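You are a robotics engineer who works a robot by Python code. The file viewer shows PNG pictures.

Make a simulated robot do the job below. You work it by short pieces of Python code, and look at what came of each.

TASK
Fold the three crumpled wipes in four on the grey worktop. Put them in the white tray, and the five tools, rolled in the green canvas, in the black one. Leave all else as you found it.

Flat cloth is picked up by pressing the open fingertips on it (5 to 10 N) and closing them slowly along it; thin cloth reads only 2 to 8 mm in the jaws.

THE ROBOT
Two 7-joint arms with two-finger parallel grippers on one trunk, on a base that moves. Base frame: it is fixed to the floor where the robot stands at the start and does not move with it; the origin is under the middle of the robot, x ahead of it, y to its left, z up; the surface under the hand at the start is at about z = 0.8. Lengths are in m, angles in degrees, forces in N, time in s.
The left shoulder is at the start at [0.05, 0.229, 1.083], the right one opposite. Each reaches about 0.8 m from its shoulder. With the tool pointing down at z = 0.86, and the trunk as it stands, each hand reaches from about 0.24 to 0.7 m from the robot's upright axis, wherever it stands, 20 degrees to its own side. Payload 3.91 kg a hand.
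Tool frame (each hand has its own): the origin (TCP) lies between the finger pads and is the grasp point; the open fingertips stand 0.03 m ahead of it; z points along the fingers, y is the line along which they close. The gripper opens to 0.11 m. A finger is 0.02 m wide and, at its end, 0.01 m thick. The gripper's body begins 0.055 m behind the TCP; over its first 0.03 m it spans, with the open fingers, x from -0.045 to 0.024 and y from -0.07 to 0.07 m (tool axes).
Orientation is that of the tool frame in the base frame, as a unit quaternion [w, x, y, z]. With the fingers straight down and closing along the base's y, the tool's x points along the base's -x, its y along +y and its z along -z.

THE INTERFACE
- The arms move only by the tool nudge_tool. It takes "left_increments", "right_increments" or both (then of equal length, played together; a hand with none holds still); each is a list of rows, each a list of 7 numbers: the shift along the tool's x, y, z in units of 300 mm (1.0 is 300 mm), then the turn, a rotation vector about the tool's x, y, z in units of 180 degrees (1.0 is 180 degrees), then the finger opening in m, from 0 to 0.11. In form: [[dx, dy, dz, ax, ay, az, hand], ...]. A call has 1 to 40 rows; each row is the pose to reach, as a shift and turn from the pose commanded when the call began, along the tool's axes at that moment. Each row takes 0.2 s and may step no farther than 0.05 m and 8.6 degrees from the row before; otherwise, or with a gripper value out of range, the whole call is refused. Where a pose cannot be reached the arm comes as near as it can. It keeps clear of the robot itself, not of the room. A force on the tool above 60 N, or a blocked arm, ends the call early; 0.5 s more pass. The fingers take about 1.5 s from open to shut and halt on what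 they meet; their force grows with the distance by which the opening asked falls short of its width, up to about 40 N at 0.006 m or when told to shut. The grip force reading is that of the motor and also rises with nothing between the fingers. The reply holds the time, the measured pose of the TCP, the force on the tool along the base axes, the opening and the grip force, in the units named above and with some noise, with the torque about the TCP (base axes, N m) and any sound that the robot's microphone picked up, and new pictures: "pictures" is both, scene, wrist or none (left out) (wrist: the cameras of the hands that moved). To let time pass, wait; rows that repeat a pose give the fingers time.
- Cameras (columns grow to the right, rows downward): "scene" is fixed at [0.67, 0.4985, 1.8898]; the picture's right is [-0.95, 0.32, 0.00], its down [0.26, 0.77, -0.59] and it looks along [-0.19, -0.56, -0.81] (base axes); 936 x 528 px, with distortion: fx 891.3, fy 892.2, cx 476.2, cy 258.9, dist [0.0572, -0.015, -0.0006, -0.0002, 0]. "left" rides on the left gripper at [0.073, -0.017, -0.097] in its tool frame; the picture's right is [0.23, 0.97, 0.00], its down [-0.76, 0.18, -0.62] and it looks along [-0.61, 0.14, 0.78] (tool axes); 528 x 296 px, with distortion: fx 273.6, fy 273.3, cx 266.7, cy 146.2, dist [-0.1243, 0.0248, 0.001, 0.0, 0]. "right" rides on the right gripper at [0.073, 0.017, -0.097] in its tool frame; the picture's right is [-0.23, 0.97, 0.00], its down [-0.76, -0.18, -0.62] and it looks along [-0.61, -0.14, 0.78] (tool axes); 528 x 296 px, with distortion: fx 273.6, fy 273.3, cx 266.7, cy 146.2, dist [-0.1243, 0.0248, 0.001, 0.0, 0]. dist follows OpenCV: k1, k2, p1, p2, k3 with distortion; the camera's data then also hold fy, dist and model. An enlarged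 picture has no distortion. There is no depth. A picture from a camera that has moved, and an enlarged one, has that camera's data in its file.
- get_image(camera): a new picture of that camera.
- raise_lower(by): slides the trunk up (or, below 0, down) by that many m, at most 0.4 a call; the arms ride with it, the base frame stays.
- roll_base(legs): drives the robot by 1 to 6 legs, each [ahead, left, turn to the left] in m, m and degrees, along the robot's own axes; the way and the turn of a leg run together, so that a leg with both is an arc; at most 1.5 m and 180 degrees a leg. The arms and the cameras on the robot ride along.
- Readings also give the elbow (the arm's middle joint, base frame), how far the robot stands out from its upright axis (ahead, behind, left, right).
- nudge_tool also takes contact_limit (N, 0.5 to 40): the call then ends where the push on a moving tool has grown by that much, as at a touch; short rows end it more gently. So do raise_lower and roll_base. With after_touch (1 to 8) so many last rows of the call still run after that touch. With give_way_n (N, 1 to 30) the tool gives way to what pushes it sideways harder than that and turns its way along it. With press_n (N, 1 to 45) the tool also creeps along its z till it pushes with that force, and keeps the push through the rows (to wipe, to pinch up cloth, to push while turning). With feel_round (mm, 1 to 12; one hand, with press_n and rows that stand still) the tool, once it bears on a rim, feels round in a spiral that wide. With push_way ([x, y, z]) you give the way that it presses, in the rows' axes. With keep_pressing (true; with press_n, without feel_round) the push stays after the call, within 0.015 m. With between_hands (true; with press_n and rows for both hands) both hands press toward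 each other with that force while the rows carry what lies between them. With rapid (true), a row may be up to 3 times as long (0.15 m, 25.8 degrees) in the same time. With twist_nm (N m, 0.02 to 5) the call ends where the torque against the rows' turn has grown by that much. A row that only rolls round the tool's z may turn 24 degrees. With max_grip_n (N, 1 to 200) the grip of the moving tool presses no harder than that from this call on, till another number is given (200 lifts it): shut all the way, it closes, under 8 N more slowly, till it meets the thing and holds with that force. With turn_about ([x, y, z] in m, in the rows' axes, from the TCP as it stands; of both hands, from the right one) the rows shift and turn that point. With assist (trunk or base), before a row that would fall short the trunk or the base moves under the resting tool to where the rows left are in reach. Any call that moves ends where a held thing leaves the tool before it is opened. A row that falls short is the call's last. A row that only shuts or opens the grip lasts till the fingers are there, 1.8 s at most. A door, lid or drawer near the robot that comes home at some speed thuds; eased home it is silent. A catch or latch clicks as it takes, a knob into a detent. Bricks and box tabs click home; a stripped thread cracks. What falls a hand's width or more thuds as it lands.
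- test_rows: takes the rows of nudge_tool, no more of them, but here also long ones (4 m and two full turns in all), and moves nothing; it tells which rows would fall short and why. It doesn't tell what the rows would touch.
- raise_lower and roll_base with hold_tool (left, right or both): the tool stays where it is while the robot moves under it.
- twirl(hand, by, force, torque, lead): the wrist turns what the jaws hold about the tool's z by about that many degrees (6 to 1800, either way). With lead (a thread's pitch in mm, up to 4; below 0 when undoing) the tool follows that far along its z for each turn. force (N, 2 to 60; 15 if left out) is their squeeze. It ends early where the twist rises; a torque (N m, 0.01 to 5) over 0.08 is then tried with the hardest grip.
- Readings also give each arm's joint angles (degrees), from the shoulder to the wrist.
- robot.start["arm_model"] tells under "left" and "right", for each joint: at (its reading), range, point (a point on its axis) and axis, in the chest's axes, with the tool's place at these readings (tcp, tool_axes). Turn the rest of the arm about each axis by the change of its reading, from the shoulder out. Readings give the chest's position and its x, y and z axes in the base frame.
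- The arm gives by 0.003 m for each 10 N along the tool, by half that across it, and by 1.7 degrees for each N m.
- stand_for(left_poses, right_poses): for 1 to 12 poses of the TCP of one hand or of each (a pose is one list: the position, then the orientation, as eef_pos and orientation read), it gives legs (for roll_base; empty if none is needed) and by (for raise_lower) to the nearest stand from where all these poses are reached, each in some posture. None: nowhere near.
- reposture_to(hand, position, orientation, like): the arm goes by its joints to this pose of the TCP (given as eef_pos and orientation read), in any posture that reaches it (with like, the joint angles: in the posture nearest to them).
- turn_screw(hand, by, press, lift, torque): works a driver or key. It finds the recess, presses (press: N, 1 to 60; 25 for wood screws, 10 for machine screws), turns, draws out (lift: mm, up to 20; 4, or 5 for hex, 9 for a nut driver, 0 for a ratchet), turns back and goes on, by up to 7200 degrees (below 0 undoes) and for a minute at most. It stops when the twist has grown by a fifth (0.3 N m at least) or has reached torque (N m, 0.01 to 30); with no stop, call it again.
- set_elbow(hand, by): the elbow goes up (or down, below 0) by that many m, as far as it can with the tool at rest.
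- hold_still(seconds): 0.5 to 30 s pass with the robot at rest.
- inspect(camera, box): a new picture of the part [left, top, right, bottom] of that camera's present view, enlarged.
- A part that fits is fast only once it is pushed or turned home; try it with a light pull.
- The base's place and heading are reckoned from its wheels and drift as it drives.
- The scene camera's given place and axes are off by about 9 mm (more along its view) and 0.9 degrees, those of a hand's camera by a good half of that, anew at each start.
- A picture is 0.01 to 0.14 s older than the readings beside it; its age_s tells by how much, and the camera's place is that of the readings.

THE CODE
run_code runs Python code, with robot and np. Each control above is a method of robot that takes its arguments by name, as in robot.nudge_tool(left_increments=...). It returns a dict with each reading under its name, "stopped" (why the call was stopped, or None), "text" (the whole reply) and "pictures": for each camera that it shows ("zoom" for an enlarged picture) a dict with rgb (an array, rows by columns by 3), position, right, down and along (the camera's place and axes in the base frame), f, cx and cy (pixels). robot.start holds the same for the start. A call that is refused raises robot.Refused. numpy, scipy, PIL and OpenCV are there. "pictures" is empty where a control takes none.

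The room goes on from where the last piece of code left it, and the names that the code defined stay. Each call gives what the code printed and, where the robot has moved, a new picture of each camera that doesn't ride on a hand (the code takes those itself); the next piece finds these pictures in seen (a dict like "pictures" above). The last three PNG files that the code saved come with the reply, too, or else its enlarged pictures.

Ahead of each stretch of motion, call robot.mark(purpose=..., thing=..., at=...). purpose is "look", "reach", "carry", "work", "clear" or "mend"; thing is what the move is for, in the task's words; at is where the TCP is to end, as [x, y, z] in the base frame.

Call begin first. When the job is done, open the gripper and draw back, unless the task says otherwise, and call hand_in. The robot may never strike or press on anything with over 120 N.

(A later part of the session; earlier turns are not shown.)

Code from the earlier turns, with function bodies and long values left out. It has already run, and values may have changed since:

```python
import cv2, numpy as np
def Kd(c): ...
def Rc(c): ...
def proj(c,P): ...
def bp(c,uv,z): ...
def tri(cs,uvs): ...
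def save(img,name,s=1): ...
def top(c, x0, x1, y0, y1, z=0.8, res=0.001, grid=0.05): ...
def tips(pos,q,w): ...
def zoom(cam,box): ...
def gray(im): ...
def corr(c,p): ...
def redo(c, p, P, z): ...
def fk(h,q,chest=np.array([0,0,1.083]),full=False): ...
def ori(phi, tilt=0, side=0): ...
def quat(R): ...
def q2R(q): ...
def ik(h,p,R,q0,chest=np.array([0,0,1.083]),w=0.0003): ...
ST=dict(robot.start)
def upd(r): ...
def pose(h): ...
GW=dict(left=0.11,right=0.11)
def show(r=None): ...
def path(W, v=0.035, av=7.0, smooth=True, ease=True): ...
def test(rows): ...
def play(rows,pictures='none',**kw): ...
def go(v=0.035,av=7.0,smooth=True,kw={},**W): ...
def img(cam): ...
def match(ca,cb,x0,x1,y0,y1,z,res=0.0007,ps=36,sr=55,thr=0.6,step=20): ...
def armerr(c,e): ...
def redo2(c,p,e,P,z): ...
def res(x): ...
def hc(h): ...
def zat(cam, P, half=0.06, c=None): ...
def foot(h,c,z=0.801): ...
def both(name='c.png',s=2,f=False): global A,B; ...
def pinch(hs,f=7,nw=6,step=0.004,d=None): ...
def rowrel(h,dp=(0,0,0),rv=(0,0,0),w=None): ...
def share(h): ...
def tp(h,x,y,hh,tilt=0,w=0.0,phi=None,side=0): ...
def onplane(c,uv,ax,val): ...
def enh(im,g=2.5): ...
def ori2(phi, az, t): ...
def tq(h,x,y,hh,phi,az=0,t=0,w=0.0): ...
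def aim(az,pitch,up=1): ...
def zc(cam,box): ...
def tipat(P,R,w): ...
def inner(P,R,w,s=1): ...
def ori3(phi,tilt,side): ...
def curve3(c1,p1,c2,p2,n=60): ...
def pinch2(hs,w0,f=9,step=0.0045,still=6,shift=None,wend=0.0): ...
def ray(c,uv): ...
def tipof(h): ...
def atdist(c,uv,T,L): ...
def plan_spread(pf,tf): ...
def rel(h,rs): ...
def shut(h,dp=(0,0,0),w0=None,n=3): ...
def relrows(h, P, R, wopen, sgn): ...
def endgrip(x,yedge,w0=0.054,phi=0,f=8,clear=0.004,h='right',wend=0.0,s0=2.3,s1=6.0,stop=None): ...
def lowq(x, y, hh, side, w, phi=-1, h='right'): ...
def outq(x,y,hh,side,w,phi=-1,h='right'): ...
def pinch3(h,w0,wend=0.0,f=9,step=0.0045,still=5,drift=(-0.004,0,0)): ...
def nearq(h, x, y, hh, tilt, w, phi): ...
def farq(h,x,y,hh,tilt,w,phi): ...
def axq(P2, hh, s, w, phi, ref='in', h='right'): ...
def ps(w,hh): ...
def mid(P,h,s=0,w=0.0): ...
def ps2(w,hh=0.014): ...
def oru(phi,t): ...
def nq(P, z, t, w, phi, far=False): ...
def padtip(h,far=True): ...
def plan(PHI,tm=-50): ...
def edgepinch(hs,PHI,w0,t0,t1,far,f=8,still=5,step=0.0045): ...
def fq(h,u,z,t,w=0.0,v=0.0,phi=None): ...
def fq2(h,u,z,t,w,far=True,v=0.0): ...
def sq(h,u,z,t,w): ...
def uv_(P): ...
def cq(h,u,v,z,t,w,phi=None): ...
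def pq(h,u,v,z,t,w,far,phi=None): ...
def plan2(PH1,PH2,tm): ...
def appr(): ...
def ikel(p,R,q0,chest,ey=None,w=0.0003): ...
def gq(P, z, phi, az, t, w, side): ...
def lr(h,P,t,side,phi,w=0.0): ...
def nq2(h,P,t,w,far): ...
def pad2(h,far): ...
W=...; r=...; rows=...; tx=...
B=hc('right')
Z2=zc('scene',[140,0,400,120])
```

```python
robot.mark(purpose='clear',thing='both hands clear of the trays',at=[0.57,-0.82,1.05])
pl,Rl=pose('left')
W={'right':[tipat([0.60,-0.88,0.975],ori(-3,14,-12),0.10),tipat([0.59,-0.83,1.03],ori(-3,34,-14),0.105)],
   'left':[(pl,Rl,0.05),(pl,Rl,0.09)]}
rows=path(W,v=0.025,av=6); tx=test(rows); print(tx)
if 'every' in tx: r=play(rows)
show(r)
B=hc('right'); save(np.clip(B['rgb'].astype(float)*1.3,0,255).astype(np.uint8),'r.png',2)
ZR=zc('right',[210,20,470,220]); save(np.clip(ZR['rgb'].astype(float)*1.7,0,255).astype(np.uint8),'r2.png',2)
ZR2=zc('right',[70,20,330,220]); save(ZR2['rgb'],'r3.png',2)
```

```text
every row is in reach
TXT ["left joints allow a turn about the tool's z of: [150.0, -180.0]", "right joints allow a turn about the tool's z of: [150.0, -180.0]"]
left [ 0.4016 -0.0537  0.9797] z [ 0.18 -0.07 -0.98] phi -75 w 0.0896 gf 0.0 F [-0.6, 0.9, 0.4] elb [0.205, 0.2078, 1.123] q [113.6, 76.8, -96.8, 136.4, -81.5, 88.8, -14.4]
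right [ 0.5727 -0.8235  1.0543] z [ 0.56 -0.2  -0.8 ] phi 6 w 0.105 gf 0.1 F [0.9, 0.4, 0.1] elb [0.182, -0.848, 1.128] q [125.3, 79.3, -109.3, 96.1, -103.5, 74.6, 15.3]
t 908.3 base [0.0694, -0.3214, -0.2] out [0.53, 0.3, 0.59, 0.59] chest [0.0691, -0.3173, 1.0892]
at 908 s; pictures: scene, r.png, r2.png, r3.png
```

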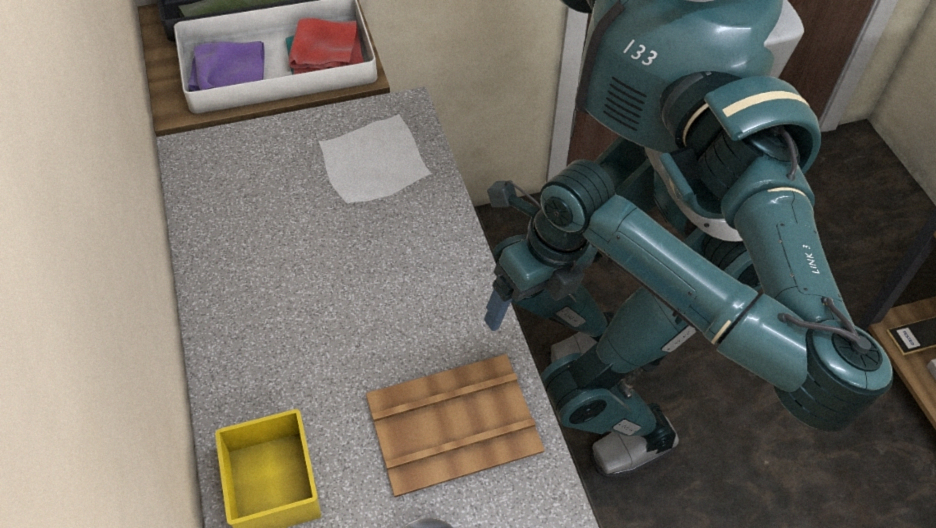

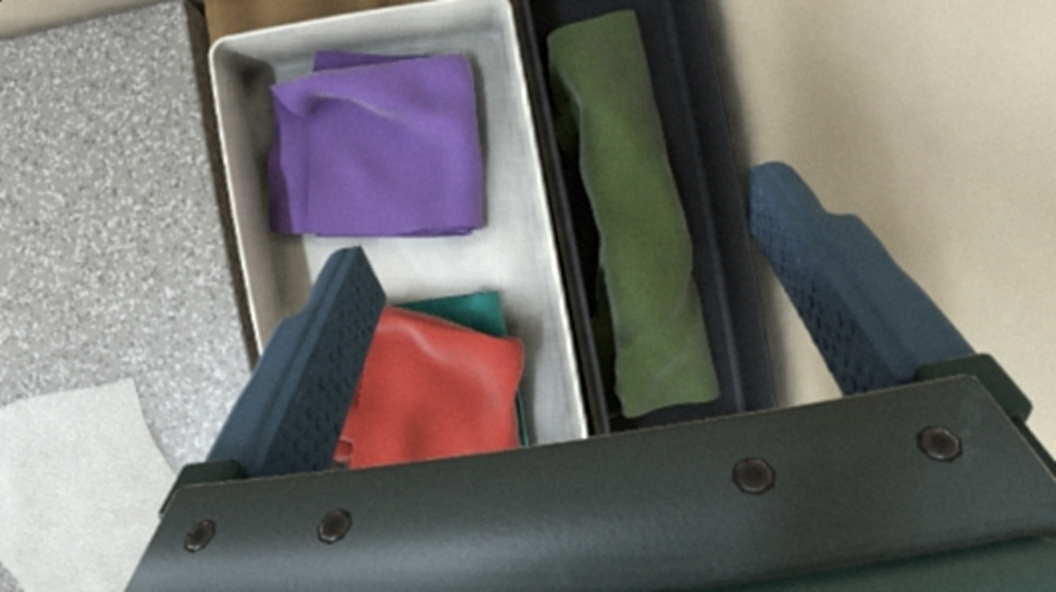

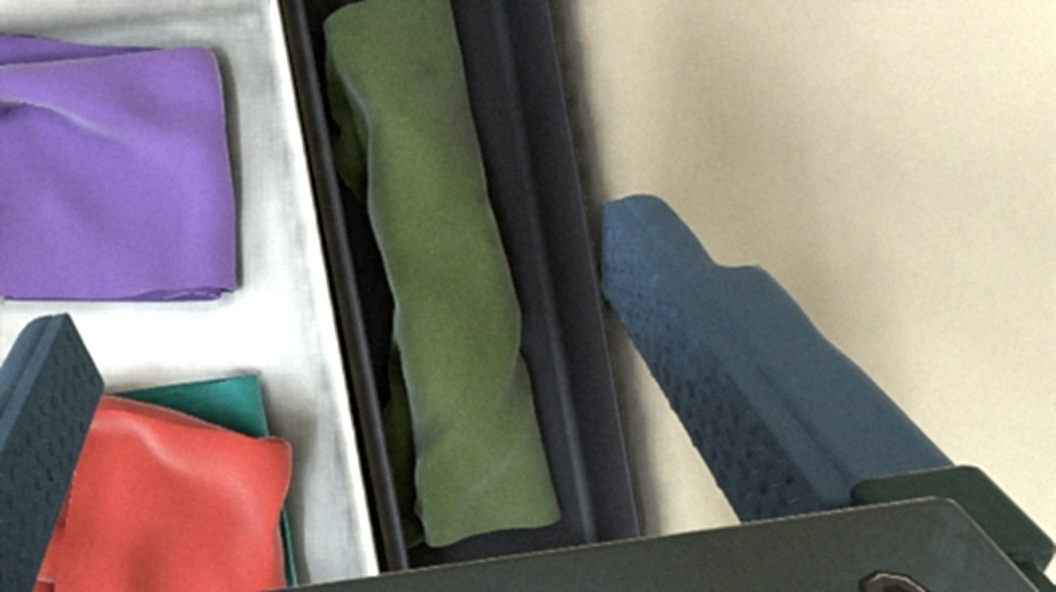

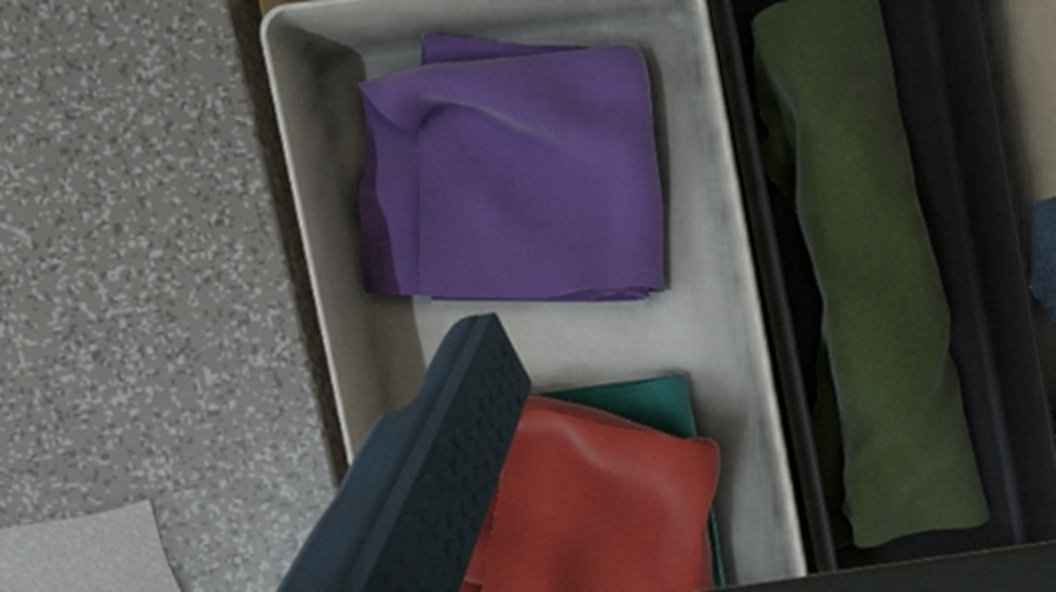

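```python
S0=robot.start['pictures']['scene']['rgb']; S1=img('scene')['rgb']
save(np.vstack([S0[:,100:600],S1[:,100:600]]),'cmp.png',1.5)
```

```text
at 908 s; pictures: cmp.png
```

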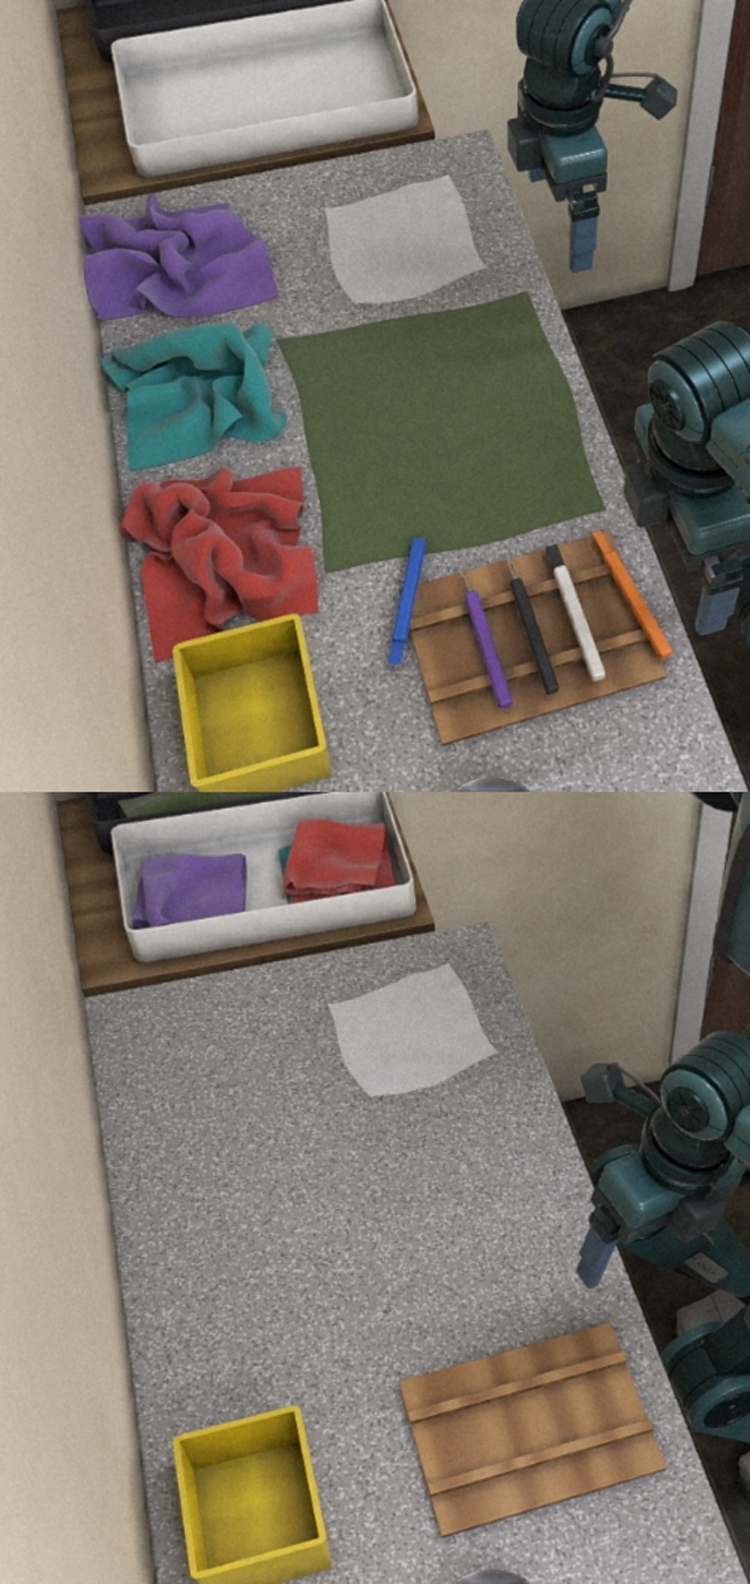

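Request:
hand_in()

```text
Handed in.
```

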